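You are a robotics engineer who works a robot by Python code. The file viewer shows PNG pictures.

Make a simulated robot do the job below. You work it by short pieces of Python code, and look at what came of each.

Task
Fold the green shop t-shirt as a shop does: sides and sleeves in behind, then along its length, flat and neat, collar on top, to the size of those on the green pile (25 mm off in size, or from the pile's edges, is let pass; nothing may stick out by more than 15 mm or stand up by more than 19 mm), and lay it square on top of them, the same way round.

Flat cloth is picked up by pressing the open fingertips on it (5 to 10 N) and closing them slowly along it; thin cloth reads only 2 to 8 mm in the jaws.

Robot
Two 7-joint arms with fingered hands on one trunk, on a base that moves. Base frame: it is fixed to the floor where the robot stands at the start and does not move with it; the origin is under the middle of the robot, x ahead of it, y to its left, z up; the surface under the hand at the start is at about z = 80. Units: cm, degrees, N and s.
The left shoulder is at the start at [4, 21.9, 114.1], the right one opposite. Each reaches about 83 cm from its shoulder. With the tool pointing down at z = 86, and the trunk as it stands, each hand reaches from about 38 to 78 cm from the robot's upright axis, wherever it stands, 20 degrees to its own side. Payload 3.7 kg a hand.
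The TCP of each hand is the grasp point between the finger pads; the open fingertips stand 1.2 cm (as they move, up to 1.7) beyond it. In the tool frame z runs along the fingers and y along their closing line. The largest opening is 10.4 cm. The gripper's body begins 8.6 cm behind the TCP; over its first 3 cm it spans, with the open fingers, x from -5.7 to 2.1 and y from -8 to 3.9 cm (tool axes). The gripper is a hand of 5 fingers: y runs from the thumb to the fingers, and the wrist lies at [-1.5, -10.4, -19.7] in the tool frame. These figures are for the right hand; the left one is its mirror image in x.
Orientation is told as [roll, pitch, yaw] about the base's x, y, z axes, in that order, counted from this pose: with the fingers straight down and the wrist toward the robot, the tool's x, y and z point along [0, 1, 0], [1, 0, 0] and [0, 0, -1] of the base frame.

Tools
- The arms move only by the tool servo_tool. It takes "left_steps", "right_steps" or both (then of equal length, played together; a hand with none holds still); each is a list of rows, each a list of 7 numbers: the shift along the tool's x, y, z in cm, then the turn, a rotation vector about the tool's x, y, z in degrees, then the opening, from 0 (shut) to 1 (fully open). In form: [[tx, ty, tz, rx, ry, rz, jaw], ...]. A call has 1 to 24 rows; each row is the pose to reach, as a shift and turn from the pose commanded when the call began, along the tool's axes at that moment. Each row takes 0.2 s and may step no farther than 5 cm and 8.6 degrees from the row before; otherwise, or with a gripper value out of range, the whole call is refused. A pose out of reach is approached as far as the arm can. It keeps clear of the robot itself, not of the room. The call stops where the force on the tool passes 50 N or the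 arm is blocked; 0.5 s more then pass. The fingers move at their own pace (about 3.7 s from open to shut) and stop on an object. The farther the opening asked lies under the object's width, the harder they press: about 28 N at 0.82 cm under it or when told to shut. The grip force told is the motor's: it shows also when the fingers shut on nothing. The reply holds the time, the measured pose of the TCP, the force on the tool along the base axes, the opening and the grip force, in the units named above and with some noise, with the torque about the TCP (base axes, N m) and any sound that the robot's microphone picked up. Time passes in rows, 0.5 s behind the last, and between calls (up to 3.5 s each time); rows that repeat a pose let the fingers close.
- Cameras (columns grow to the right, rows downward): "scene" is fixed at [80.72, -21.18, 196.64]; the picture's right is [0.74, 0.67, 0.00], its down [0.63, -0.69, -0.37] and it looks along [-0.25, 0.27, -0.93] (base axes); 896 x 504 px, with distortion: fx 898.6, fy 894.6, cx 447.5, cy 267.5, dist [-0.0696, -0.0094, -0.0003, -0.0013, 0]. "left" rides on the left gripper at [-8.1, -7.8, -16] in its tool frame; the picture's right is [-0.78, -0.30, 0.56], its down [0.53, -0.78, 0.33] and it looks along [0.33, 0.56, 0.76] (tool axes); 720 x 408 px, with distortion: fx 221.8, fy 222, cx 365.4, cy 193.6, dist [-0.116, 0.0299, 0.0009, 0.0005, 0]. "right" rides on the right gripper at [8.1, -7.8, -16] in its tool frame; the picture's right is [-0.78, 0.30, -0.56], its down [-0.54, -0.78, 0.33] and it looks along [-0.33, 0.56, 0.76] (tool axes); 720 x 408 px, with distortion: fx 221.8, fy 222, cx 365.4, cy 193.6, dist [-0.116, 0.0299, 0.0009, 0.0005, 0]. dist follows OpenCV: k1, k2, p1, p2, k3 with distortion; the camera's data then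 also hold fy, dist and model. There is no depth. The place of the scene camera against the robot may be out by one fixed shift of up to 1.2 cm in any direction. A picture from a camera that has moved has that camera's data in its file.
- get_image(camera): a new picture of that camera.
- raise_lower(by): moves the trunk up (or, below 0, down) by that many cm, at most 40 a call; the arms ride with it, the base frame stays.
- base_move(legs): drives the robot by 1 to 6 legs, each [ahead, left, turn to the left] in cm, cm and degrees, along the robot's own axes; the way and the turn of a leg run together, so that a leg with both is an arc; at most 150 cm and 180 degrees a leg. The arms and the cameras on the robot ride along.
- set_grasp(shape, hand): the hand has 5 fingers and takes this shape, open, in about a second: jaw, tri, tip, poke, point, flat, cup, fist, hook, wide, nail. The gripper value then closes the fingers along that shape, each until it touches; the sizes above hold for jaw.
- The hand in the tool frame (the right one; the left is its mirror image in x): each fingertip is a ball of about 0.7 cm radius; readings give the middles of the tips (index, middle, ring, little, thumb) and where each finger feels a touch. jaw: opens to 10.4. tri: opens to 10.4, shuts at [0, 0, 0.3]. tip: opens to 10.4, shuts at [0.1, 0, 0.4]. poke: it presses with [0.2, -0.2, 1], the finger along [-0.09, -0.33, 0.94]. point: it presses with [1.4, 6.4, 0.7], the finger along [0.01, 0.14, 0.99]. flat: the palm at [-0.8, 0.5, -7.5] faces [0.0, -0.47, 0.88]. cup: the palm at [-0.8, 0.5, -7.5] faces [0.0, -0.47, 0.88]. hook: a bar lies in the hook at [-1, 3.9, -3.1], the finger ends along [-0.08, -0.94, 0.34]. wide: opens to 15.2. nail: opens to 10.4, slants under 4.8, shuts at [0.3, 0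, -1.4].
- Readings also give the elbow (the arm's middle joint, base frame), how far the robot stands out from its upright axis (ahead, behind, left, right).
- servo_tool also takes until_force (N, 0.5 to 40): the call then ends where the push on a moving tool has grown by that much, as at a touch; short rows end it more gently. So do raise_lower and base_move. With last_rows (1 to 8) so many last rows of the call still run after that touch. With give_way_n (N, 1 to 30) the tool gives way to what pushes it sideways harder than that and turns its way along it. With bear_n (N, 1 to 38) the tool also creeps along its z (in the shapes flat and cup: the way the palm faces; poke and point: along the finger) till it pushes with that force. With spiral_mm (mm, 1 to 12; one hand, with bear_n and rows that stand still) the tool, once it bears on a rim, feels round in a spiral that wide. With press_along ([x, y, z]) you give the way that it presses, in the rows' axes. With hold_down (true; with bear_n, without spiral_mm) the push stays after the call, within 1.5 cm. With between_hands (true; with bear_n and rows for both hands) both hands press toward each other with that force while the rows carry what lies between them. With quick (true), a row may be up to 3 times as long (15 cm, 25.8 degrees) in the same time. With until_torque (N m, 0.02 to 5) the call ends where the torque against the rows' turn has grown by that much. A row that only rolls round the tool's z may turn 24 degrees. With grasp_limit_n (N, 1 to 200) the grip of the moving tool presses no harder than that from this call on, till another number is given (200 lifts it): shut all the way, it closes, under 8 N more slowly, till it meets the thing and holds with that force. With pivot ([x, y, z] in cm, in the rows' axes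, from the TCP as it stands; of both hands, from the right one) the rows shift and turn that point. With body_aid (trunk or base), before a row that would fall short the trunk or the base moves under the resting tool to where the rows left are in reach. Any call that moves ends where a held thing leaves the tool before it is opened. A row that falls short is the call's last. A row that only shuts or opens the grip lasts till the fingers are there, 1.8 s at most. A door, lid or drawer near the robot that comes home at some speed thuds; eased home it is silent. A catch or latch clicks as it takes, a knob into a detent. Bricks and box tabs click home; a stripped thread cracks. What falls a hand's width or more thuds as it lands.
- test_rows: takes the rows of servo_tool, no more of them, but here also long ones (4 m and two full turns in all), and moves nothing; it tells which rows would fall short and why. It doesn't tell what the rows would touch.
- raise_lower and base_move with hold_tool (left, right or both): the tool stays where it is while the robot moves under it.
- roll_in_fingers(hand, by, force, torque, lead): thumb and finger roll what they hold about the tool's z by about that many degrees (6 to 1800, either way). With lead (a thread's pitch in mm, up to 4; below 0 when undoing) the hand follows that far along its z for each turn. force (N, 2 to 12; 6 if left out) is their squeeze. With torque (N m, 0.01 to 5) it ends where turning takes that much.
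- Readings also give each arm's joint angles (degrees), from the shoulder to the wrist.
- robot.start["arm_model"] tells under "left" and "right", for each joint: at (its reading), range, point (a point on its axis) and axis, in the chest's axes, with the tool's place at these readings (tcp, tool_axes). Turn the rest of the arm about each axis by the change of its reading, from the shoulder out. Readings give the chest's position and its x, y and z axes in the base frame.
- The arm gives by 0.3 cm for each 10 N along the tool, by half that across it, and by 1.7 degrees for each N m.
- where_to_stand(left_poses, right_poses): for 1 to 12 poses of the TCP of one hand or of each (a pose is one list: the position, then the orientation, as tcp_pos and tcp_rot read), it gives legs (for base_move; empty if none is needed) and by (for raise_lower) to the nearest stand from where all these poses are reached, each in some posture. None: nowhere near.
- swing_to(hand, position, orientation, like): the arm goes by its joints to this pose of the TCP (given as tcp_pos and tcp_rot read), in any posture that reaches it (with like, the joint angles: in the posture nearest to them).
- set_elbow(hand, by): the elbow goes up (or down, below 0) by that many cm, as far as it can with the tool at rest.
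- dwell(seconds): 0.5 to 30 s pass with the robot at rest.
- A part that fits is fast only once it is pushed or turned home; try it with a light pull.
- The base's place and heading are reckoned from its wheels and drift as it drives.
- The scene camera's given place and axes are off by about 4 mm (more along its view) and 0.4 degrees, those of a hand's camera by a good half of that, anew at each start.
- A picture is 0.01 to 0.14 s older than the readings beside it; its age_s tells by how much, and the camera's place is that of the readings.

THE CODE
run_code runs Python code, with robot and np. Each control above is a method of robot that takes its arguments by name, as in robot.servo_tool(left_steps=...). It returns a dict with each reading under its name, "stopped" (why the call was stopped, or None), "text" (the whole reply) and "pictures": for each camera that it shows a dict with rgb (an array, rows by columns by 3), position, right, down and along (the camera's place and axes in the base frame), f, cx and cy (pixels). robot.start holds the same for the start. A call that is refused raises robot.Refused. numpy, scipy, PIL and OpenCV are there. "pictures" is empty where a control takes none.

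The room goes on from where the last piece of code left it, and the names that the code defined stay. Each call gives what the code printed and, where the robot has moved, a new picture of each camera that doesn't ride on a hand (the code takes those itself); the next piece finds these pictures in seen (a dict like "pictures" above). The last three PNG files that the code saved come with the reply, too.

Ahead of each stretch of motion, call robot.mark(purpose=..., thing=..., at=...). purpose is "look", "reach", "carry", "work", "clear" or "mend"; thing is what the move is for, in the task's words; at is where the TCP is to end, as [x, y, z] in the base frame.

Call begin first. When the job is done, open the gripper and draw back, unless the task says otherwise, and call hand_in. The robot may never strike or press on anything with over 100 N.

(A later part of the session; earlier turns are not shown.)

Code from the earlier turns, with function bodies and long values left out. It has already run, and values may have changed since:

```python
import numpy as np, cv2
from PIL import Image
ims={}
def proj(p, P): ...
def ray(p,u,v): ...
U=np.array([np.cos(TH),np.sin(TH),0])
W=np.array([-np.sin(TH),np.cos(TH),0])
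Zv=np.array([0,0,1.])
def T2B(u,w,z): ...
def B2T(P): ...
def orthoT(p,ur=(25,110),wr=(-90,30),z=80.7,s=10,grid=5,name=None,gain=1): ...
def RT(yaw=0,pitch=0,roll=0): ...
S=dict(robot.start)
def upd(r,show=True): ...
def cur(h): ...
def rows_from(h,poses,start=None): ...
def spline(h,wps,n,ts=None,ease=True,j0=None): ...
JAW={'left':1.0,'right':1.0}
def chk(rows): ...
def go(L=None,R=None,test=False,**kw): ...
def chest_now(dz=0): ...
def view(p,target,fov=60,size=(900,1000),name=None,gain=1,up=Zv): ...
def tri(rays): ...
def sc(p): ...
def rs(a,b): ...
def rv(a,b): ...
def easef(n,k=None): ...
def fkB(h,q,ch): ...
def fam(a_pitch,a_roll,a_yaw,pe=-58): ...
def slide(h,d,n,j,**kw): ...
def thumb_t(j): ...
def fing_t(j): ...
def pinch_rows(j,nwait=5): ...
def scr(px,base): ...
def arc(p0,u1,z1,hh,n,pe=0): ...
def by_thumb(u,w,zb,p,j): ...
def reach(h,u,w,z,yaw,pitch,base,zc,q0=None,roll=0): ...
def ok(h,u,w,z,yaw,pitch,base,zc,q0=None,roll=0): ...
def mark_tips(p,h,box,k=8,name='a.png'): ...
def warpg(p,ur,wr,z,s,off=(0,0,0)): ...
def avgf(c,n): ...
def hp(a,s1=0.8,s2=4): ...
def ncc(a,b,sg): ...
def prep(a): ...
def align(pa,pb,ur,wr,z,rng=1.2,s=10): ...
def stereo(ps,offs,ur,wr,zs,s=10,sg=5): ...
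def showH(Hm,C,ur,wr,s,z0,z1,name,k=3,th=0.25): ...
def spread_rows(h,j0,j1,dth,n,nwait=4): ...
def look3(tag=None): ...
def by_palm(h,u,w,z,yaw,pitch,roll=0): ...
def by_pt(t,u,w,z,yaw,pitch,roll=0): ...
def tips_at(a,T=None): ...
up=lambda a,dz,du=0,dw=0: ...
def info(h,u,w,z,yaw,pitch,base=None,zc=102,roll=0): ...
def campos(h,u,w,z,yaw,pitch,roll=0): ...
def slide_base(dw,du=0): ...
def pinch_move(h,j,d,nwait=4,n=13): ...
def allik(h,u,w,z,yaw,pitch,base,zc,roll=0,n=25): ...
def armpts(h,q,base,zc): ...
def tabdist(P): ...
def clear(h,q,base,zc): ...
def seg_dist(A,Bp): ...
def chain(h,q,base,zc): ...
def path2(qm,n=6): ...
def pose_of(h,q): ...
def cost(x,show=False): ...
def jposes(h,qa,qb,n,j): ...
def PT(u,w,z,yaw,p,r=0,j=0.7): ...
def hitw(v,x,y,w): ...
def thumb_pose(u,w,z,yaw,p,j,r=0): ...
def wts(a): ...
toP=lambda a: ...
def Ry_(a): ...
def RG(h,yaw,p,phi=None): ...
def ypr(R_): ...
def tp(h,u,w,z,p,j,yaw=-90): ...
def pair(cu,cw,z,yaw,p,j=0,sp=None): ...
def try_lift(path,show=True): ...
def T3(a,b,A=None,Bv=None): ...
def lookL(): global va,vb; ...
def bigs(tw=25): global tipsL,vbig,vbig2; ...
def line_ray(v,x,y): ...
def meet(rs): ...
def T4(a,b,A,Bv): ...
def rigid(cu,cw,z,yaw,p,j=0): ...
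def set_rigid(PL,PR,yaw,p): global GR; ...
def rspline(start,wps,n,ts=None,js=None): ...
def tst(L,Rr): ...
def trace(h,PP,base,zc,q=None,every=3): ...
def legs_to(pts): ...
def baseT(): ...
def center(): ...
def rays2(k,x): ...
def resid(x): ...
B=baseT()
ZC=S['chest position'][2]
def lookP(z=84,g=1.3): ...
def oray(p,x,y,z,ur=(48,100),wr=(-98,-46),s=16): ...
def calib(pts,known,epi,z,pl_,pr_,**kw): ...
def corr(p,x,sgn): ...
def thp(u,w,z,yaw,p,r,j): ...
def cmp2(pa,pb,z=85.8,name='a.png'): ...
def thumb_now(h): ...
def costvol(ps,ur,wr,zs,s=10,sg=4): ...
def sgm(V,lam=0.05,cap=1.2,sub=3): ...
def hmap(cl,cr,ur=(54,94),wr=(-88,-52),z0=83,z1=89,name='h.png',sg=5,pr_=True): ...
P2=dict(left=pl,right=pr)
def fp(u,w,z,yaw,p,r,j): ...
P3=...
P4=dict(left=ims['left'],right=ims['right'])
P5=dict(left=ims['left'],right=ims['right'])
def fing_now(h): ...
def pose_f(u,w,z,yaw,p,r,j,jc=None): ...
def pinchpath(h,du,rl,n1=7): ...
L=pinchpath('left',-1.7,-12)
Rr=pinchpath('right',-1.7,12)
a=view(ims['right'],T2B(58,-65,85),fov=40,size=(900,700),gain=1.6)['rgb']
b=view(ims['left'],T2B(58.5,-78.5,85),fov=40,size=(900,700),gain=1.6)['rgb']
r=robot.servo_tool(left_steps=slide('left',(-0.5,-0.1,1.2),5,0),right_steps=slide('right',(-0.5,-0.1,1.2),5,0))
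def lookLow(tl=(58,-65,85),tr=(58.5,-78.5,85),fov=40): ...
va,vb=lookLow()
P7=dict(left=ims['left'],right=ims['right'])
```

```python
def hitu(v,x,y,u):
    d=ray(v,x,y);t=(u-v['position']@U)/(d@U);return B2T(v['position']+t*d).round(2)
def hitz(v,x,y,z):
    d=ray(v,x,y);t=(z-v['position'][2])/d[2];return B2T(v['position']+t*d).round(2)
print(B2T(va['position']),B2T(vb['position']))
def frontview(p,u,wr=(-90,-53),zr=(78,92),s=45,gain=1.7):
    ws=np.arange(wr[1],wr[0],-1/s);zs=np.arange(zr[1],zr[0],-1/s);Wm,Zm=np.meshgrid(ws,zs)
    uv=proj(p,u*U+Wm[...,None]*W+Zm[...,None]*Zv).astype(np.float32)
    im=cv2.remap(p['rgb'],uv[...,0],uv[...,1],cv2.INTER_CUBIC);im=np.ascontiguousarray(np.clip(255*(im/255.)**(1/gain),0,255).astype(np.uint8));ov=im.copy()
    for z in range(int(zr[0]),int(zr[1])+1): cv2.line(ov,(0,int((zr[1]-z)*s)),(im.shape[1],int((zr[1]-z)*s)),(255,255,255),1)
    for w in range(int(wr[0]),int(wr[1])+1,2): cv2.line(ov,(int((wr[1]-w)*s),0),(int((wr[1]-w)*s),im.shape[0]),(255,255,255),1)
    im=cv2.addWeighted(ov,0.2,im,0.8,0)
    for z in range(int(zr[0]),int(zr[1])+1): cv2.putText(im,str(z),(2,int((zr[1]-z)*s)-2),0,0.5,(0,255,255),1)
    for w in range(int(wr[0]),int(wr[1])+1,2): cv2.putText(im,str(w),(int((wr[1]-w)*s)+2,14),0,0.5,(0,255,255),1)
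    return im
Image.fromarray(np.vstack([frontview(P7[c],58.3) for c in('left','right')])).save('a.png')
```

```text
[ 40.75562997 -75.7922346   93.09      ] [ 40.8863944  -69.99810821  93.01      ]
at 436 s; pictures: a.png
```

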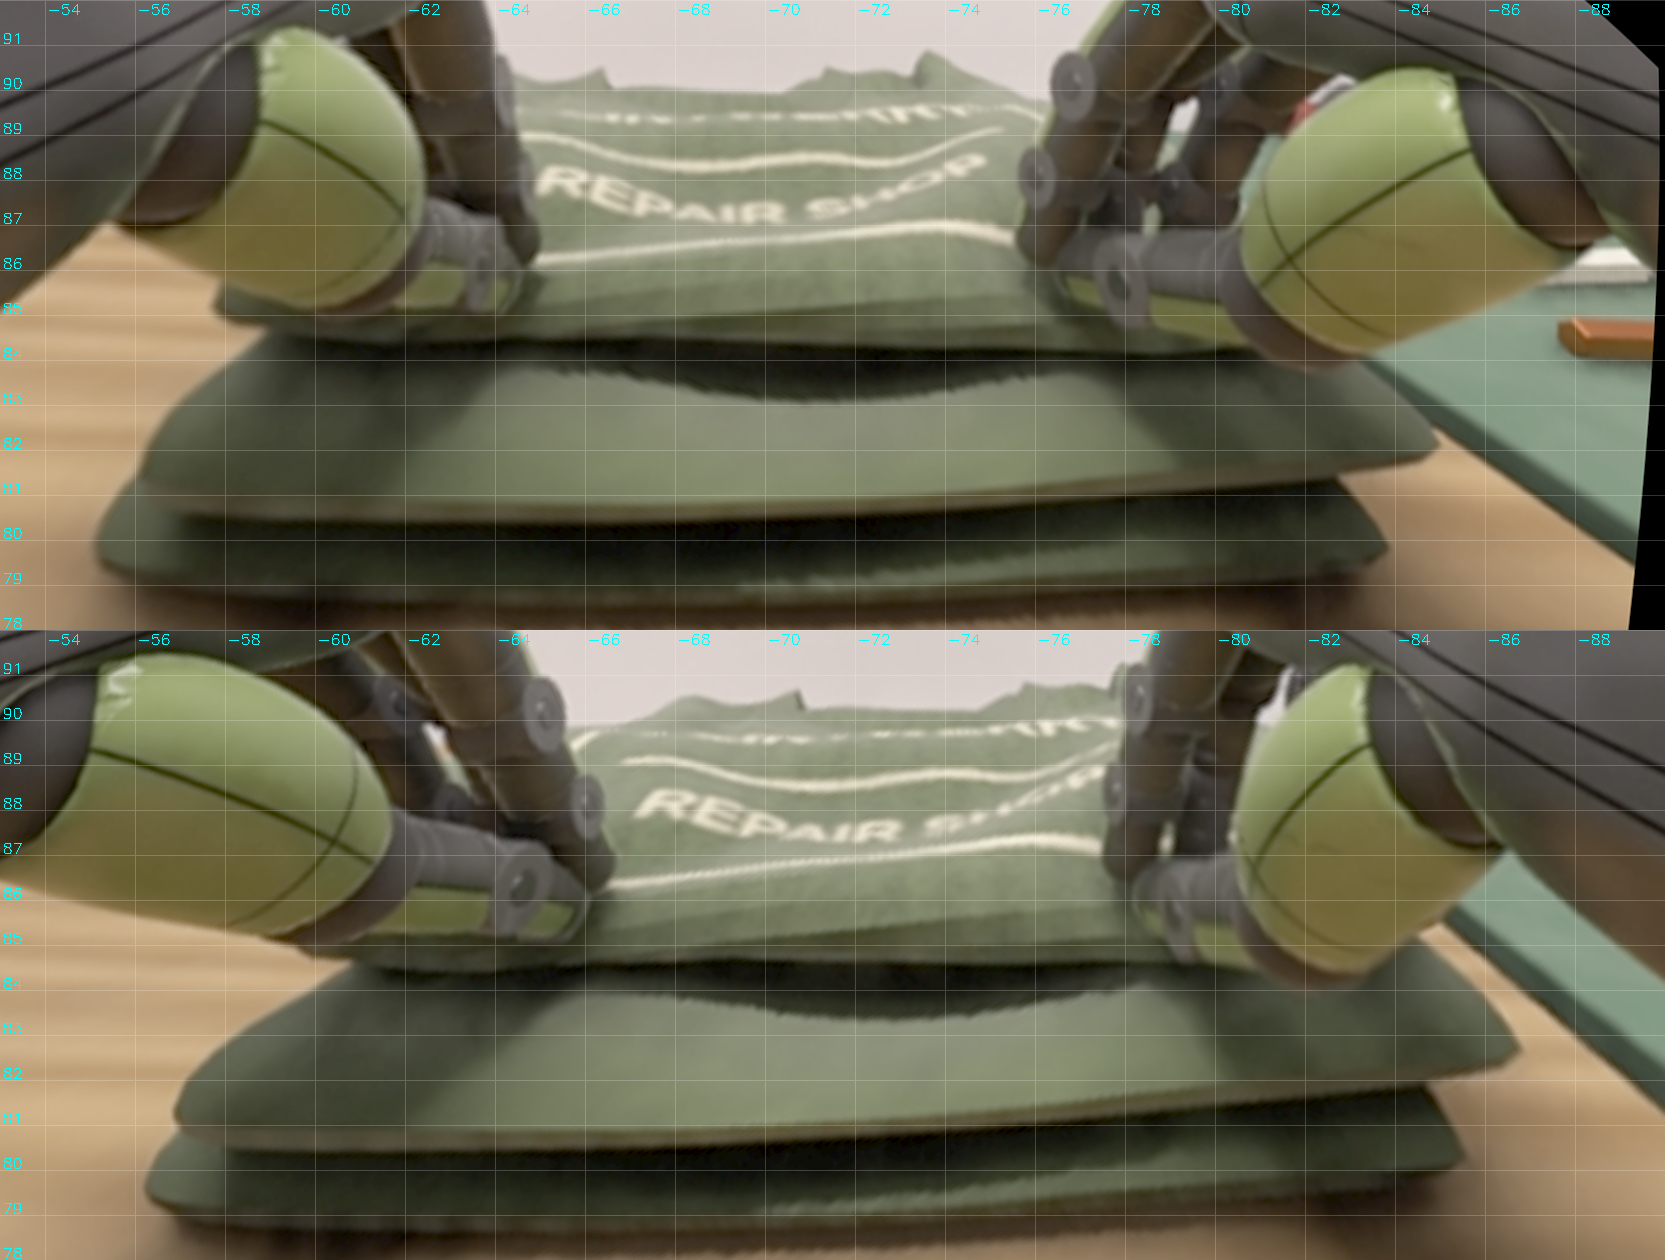

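```python
robot.mark(purpose='mend',thing='fold of the green t-shirt (pinch it again)',at=[float(x) for x in T2B(59.5,-64.4,87)])
L=spline('left',[fp(59.6,-64.2,87.6,4,-40,-12,0.12),fp(61.4,-64.2,87.7,4,-15,-12,0.36)],10)
Rr=spline('right',[fp(60.2,-78.8,87.8,4,-40,12,0.12),fp(62.0,-78.8,87.9,4,-15,12,0.36)],10)
if tst(L,Rr):
    go(L,Rr)
    lookP(85)
    P8=dict(left=ims['left'],right=ims['right'])
    Image.fromarray(np.vstack([np.hstack([orthoT(p_[c],(52,68),(-86,-54),z=85.2,s=26,grid=1,gain=1.6) for c in('left','right')]) for p_ in(P3,P8)])).save('left.png')
```

```text
['every row is in reach']
steps [(np.float64(0.55), np.float64(4.23)), (np.float64(0.49), np.float64(4.3))]
t 438.7 stopped None base [33.99, -60.13, 17.6] T [ 15.4 -67.3] chest z 121.35
  left T [ 58.78 -64.27  87.43] r/p/y [-12.2 -15.2   3.8] F [0.3, -0.3, -0.1] w 3.46 gf 0.1 q [66, 30, -104, 122, 4, -82, 112]
  right T [ 59.43 -79.02  87.67] r/p/y [ 11.9 -15.3   3.9] F [0.2, -0.3, 0.2] w 3.69 gf 0.0 q [5, 30, -29, 127, 6, -65, 43]
at 439 s; pictures: scene, a.png, right.png, left.png
```

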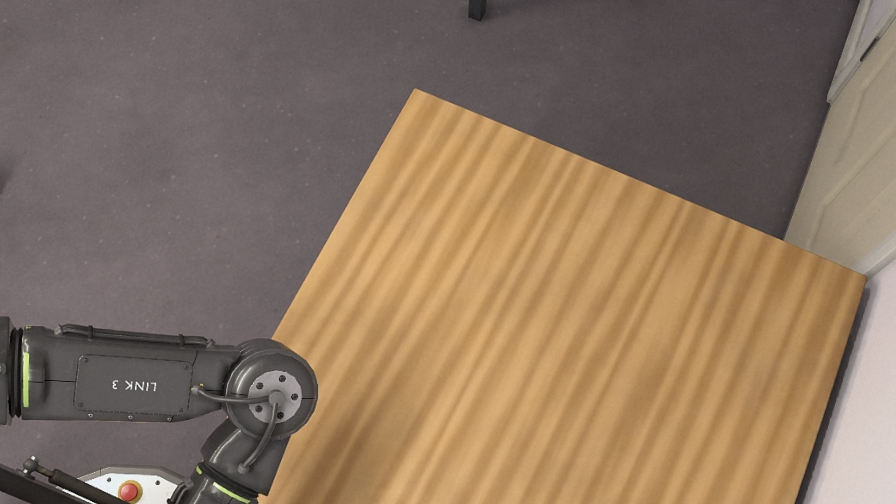

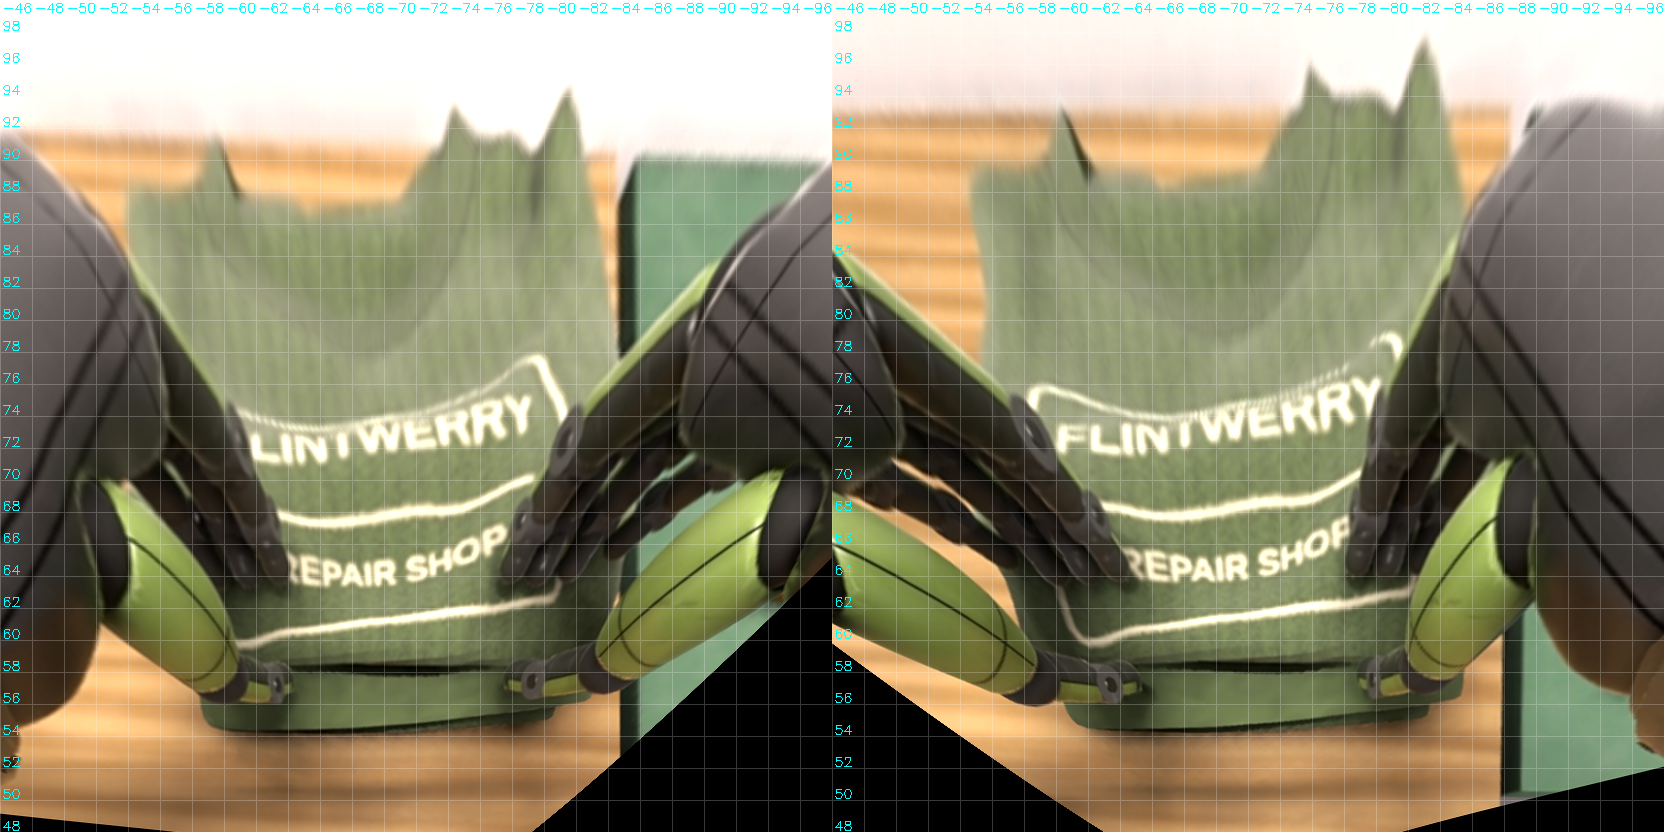

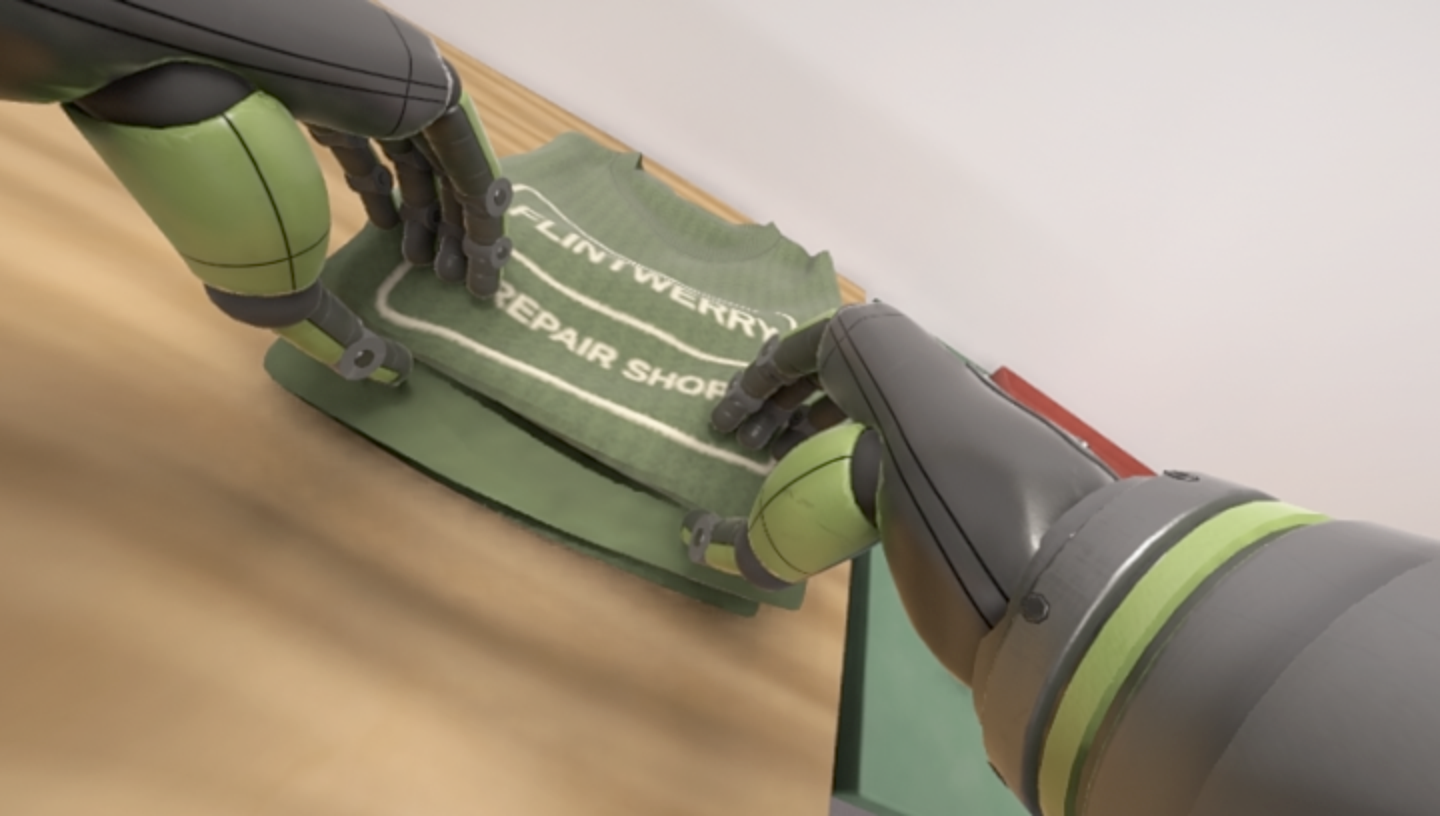

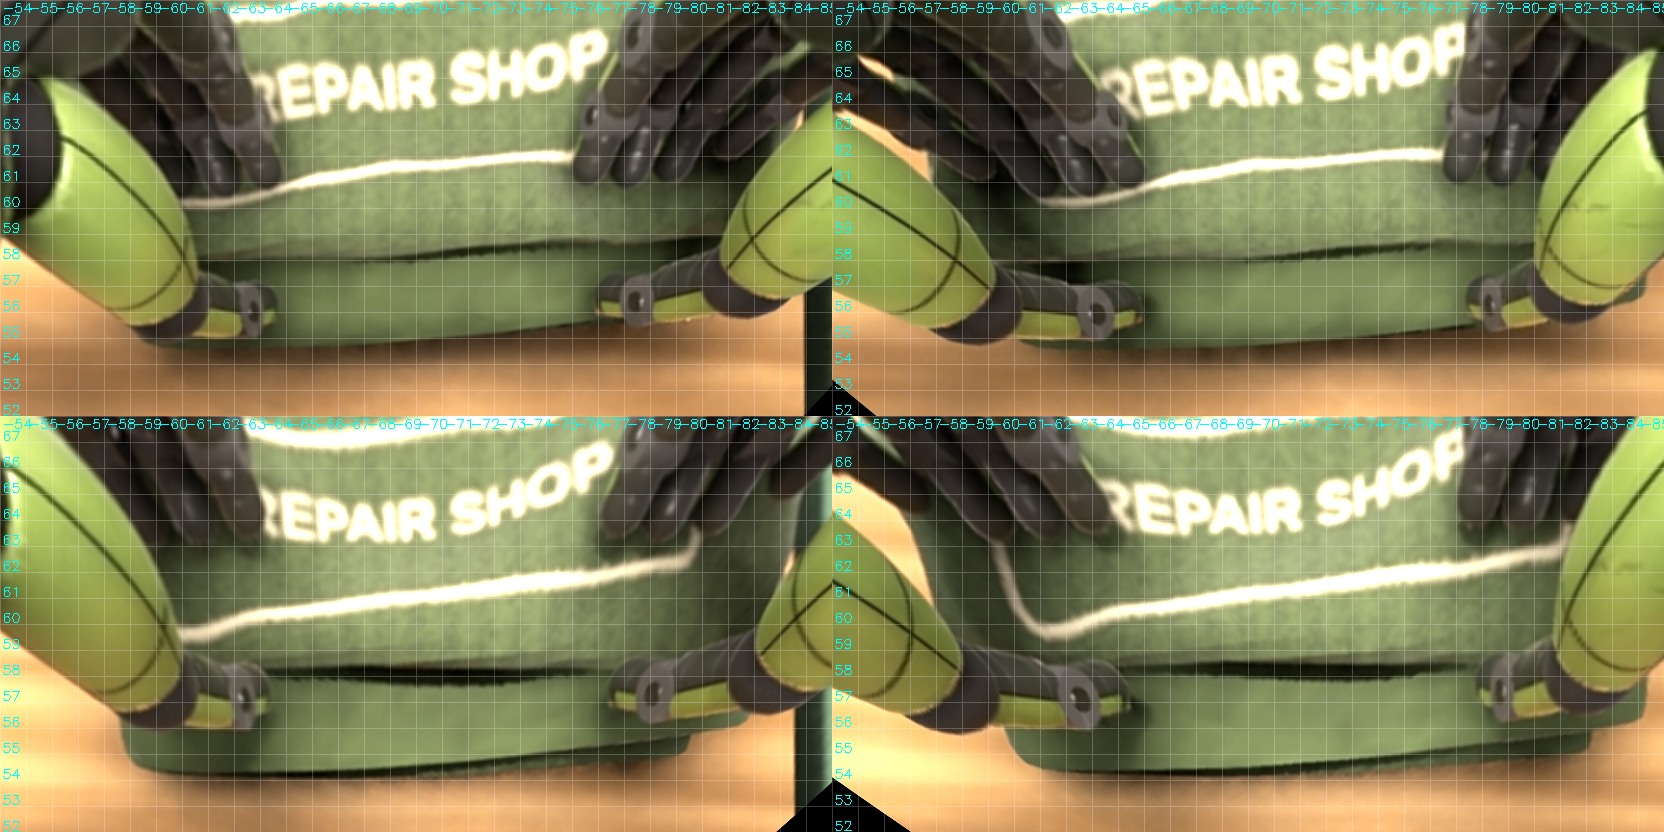

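```python
L=spline('left',[fp(61.5,-64.2,85.8,4,-15,-12,0.36),fp(61.8,-64.2,85.5,4,-15,-12,0.36),fp(63.2,-64.1,85.5,4,-15,-12,0.36)],10,ts=[0.42,0.58,1])
Rr=spline('right',[fp(62.1,-78.8,86.1,4,-15,12,0.36),fp(62.4,-78.8,85.8,4,-15,12,0.36),fp(63.8,-78.7,85.8,4,-15,12,0.36)],10,ts=[0.42,0.58,1])
robot.mark(purpose='mend',thing='fold of the green t-shirt (pinch it again)',at=[float(x) for x in L[-1][0]])
go(L,Rr)
va,vb=lookLow((60,-65,85),(60.5,-78.5,85))
print({h:(fing_now(h).round(2),thumb_now(h).round(2)) for h in('left','right')})
```

```text
steps [(np.float64(0.61), np.float64(0.14)), (np.float64(0.59), np.float64(0.12))]
t 441.1 stopped None base [33.99, -60.13, 17.6] T [ 15.4 -67.3] chest z 121.45
  left T [ 60.53 -64.27  85.35] r/p/y [-11.9 -15.2   4.1] F [-2.3, -1.4, 4.0] w 3.56 gf 0.2 q [65, 29, -105, 116, 3, -78, 112]
  right T [ 61.15 -78.91  85.7 ] r/p/y [ 12.1 -14.8   4.1] F [-2.0, -0.7, 3.7] w 3.48 gf 0.0 q [6, 28, -30, 121, 7, -61, 42]
{'left': (array([ 63.1 , -64.17,  85.64]), array([ 58.1 , -64.5 ,  84.41])), 'right': (array([ 63.7 , -78.64,  85.97]), array([ 58.7 , -79.03,  84.78]))}
at 442 s; pictures: scene, left.png, right.png, a.png
```

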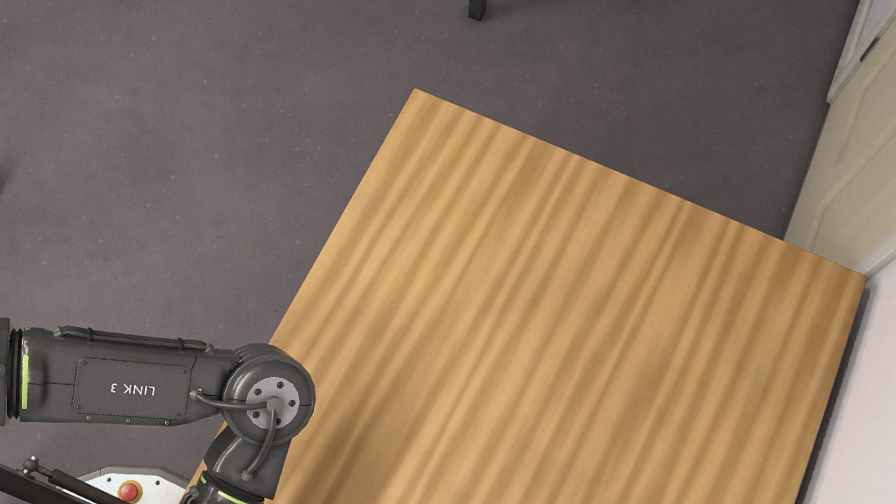

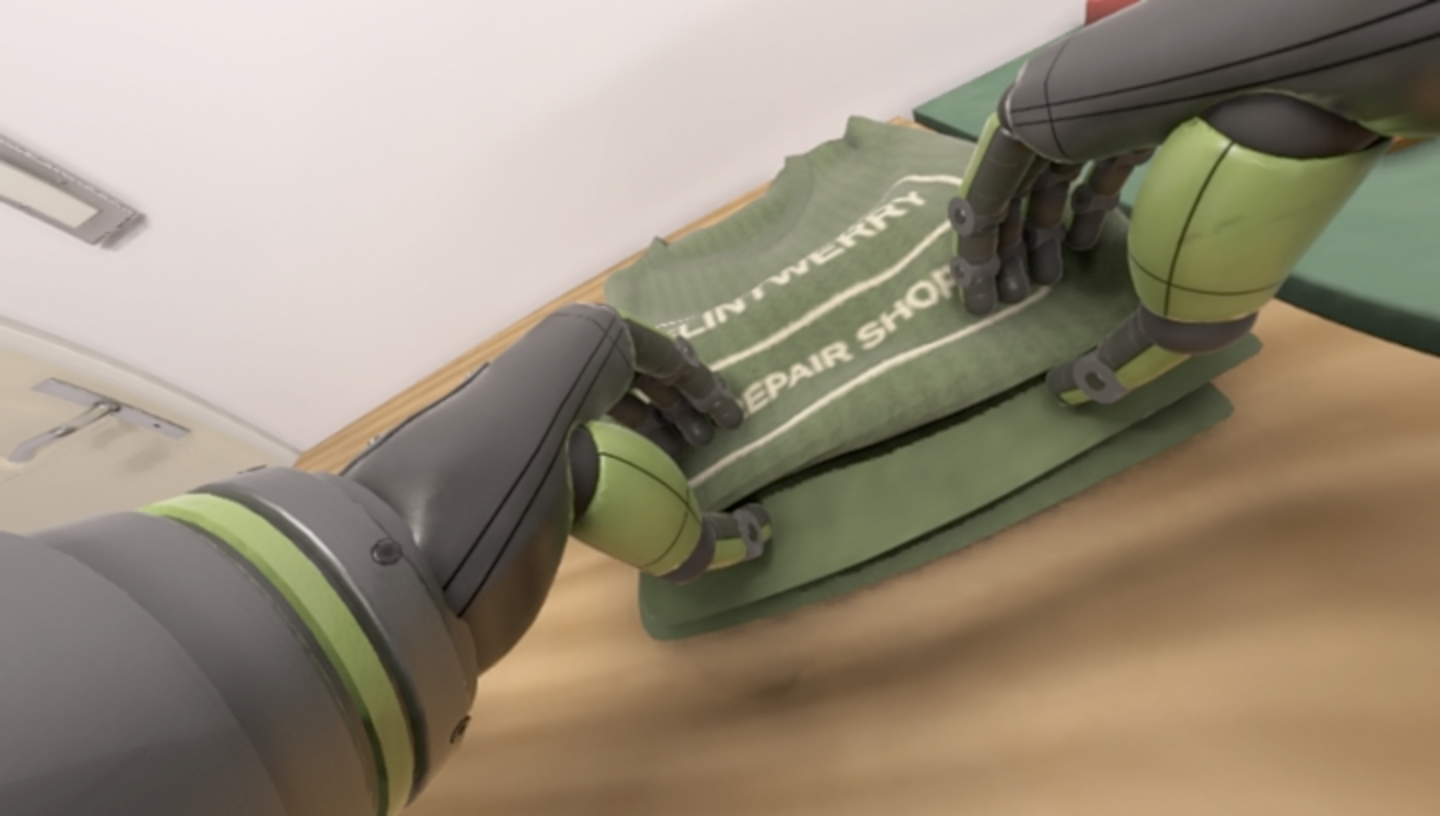

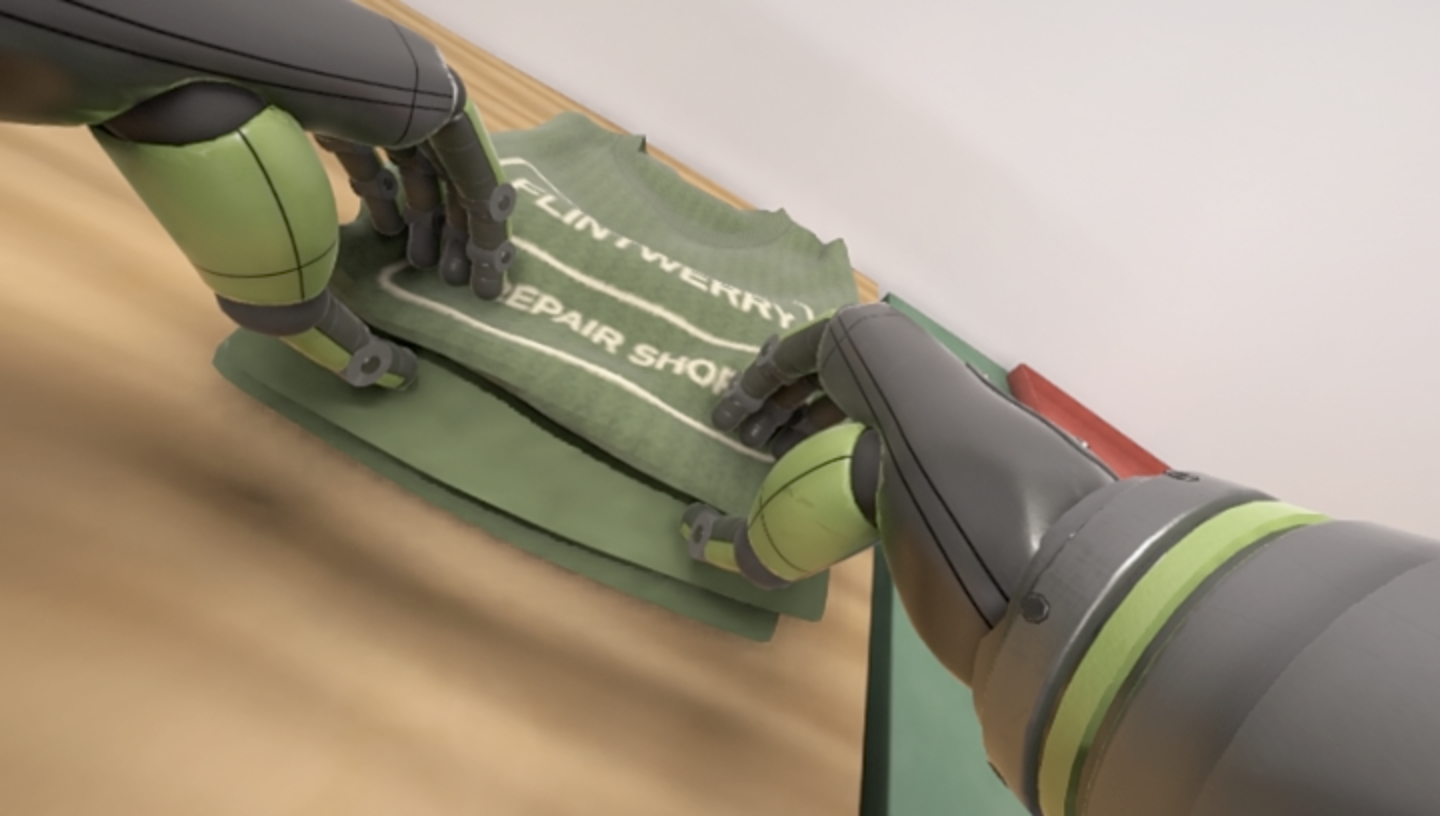

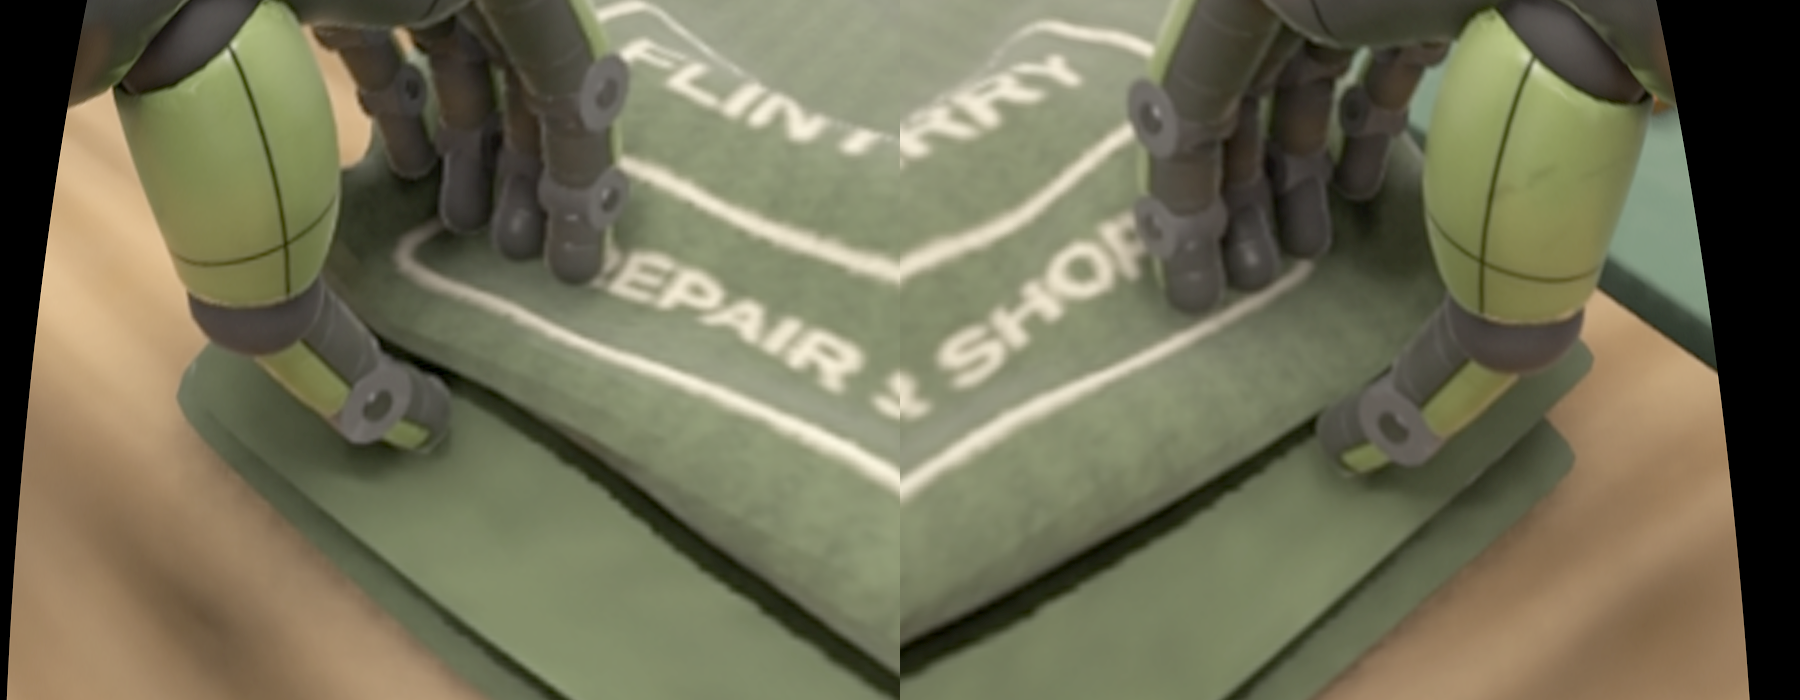

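```python
P9=dict(left=ims['left'],right=ims['right'])
rows=[]
for nm,p_ in(('P2',P2),('P3',P3),('P4',P4),('P5',P5),('P8',P8),('P9',P9)):
    print(nm,B2T(p_['left']['position']).round(1))
    rows.append(np.hstack([orthoT(p_[c],(52,62),(-88,-55),z=82.7,s=25,grid=1,gain=1.6) for c in('left','right')]))
Image.fromarray(np.vstack(rows)).save('a.png')
```

```text
P2 [ 53.  -67.9 108.3]
P3 [ 50.8 -69.4 103.2]
P4 [ 49.5 -69.6 103.3]
P5 [ 51.2 -69.4 103.2]
P8 [ 47.1 -69.4 102.1]
P9 [ 48.9 -69.6 100. ]
at 442 s; pictures: a.png
```

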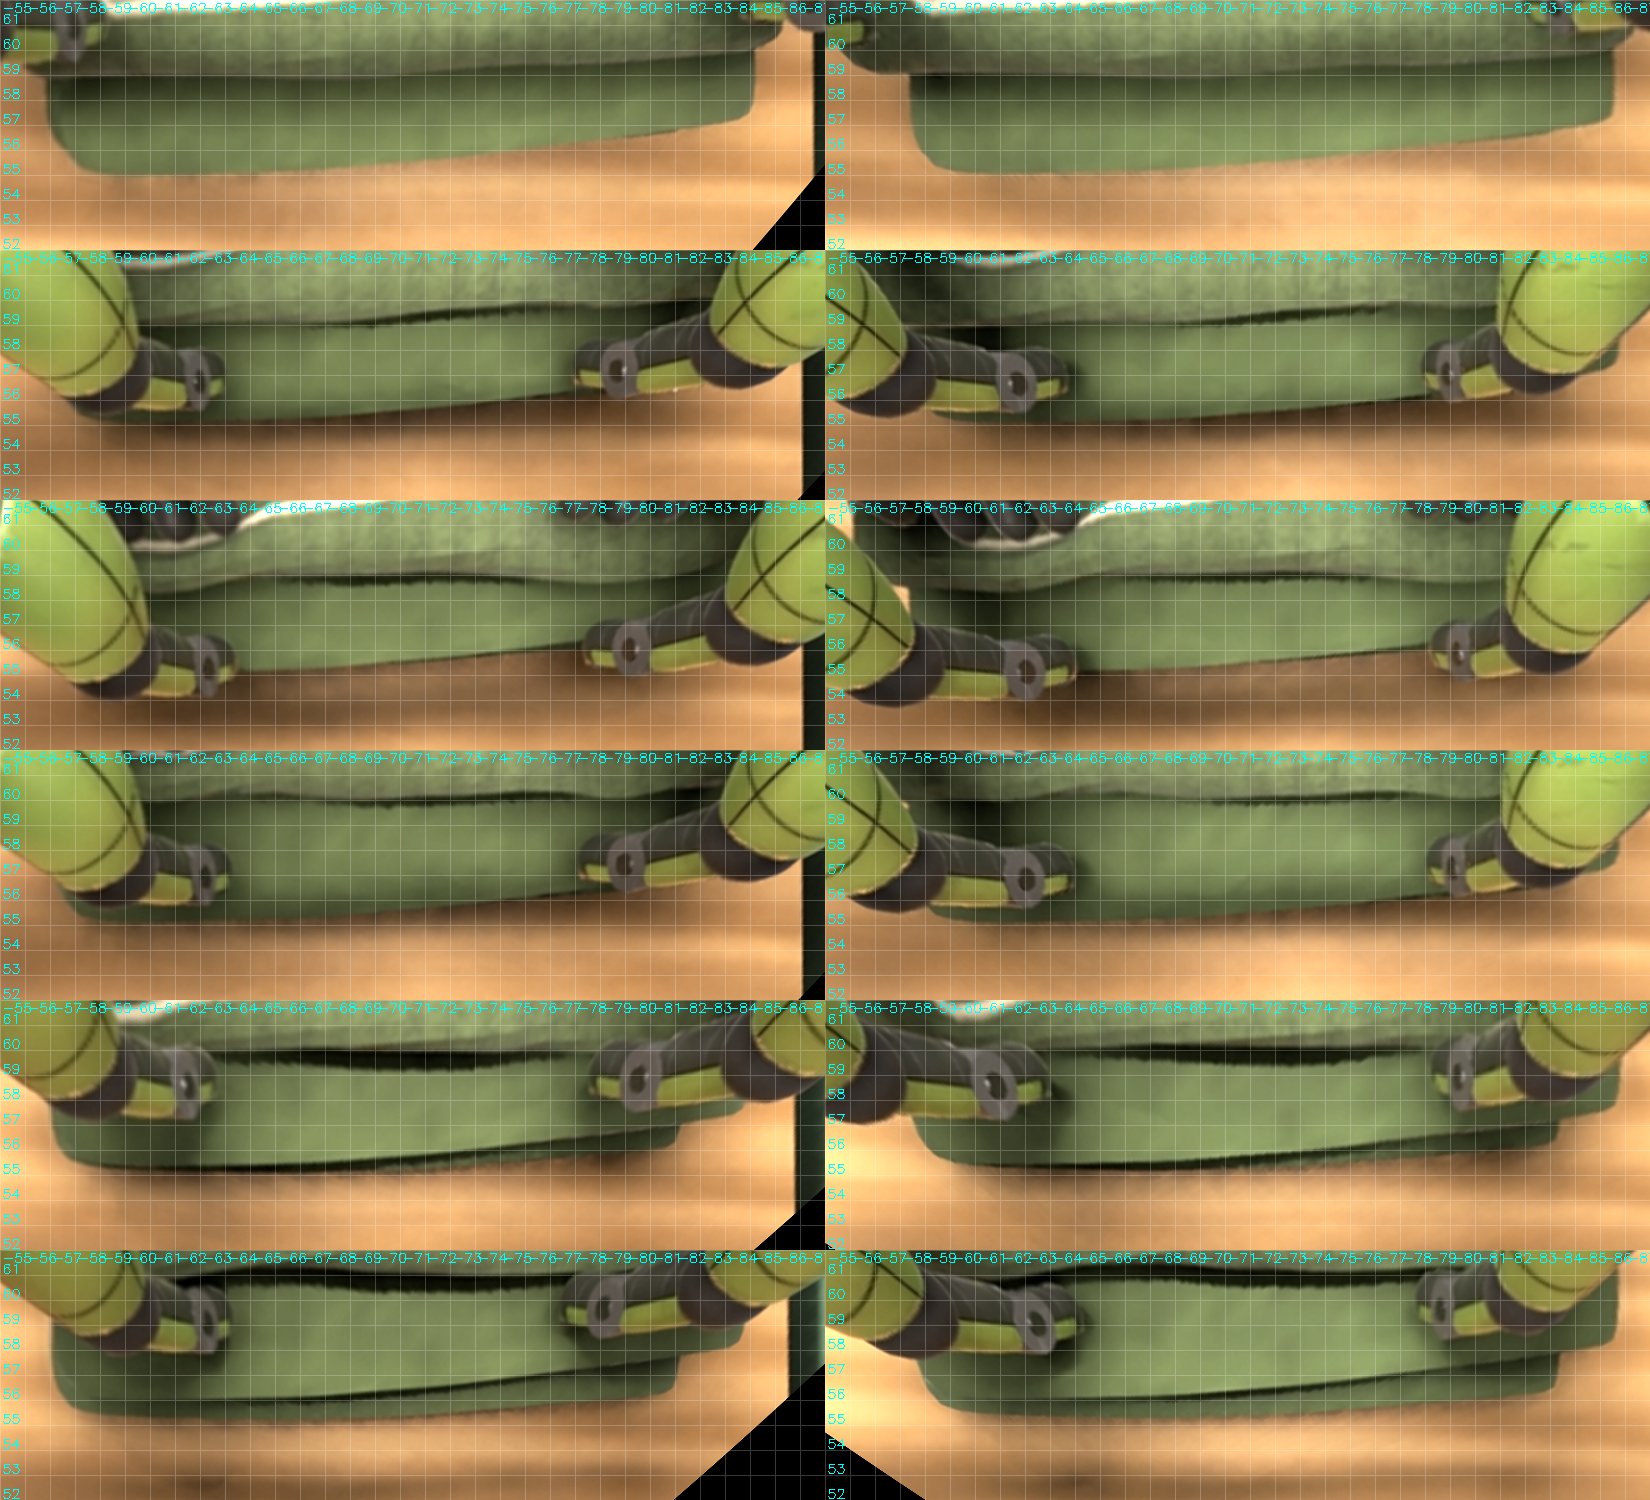

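```python
pl,pr=avgf('left',16),avgf('right',16)
a=orthoT(pr,(48,100),(-98,-46),z=85,s=16,grid=2,gain=1.3);b=orthoT(pl,(48,100),(-98,-46),z=85,s=16,grid=2,gain=1.3)
Image.fromarray(np.hstack([b,a])).save('a.png')
Image.fromarray(np.vstack([np.hstack([orthoT(p_[c],(54,70),(-86,-54),z=85,s=26,grid=1,gain=1.6) for c in('left','right')]) for p_ in(P8,dict(left=pl,right=pr))])).save('left.png')
print(S['text'])
```

```text
t: 441.1
left_tcp_pos: [76.37, -44.3, 85.35]
left_tcp_rot: [-11.9, -15.2, 20.7]
left_force: [-2.3, -1.4, 4.0]
left_torque: [0.09, -0.01, 0.08]
left_grip_width: 3.56
left_grip_force: 0.2
left_shape: jaw
left_fingertips: [[-0.61, 2.49, 0.47], [1.11, 2.59, 0.42], [2.75, 2.6, -0.01], [4.37, 2.83, -1.18], [-0.03, -2.61, 0.39]]
left_touch: [-, -, -, -, [0.58, -2.74, 1.21]]
left_joint angles: [64.7, 28.9, -104.9, 115.5, 2.7, -78.2, 112.1]
left_elbow: [51.9, -17.39, 108.8]
right_tcp_pos: [81.14, -58.15, 85.7]
right_tcp_rot: [12.1, -14.8, 20.7]
right_force: [-2.0, -0.7, 3.7]
right_torque: [-0.03, 0.0, -0.02]
right_grip_width: 3.48
right_grip_force: 0.0
right_shape: jaw
right_fingertips: [[0.54, 2.53, 0.44], [-1.09, 2.49, 0.41], [-2.74, 2.6, 0.02], [-4.29, 2.79, -1.23], [0.11, -2.4, 0.34]]
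right_touch: [-, -, -, -, [-0.41, -2.57, 1.13]]
right_joint angles: [6.4, 28.4, -29.5, 120.7, 6.7, -61.0, 42.0]
right_elbow: [53.3, -92.1, 93.49]
left joints allow a turn about the tool's z of: [360.0, -90.0]
right joints allow a turn about the tool's z of: [70.0, -280.0]
trunk travel left (down, up): [-45.2, 2.0]
robot x, y, heading: [33.99, -60.13, 17.6]
stands out: [51.0, 31.0, 42.0, 43.0]
chest position: [34.14, -60.24, 121.45]
chest axes: [[0.9547, 0.2976, -0.0002], [-0.2976, 0.9547, 0.0003], [0.0003, -0.0003, 1.0]]
stops so far: 1
at 442 s; pictures: a.png, left.png
```

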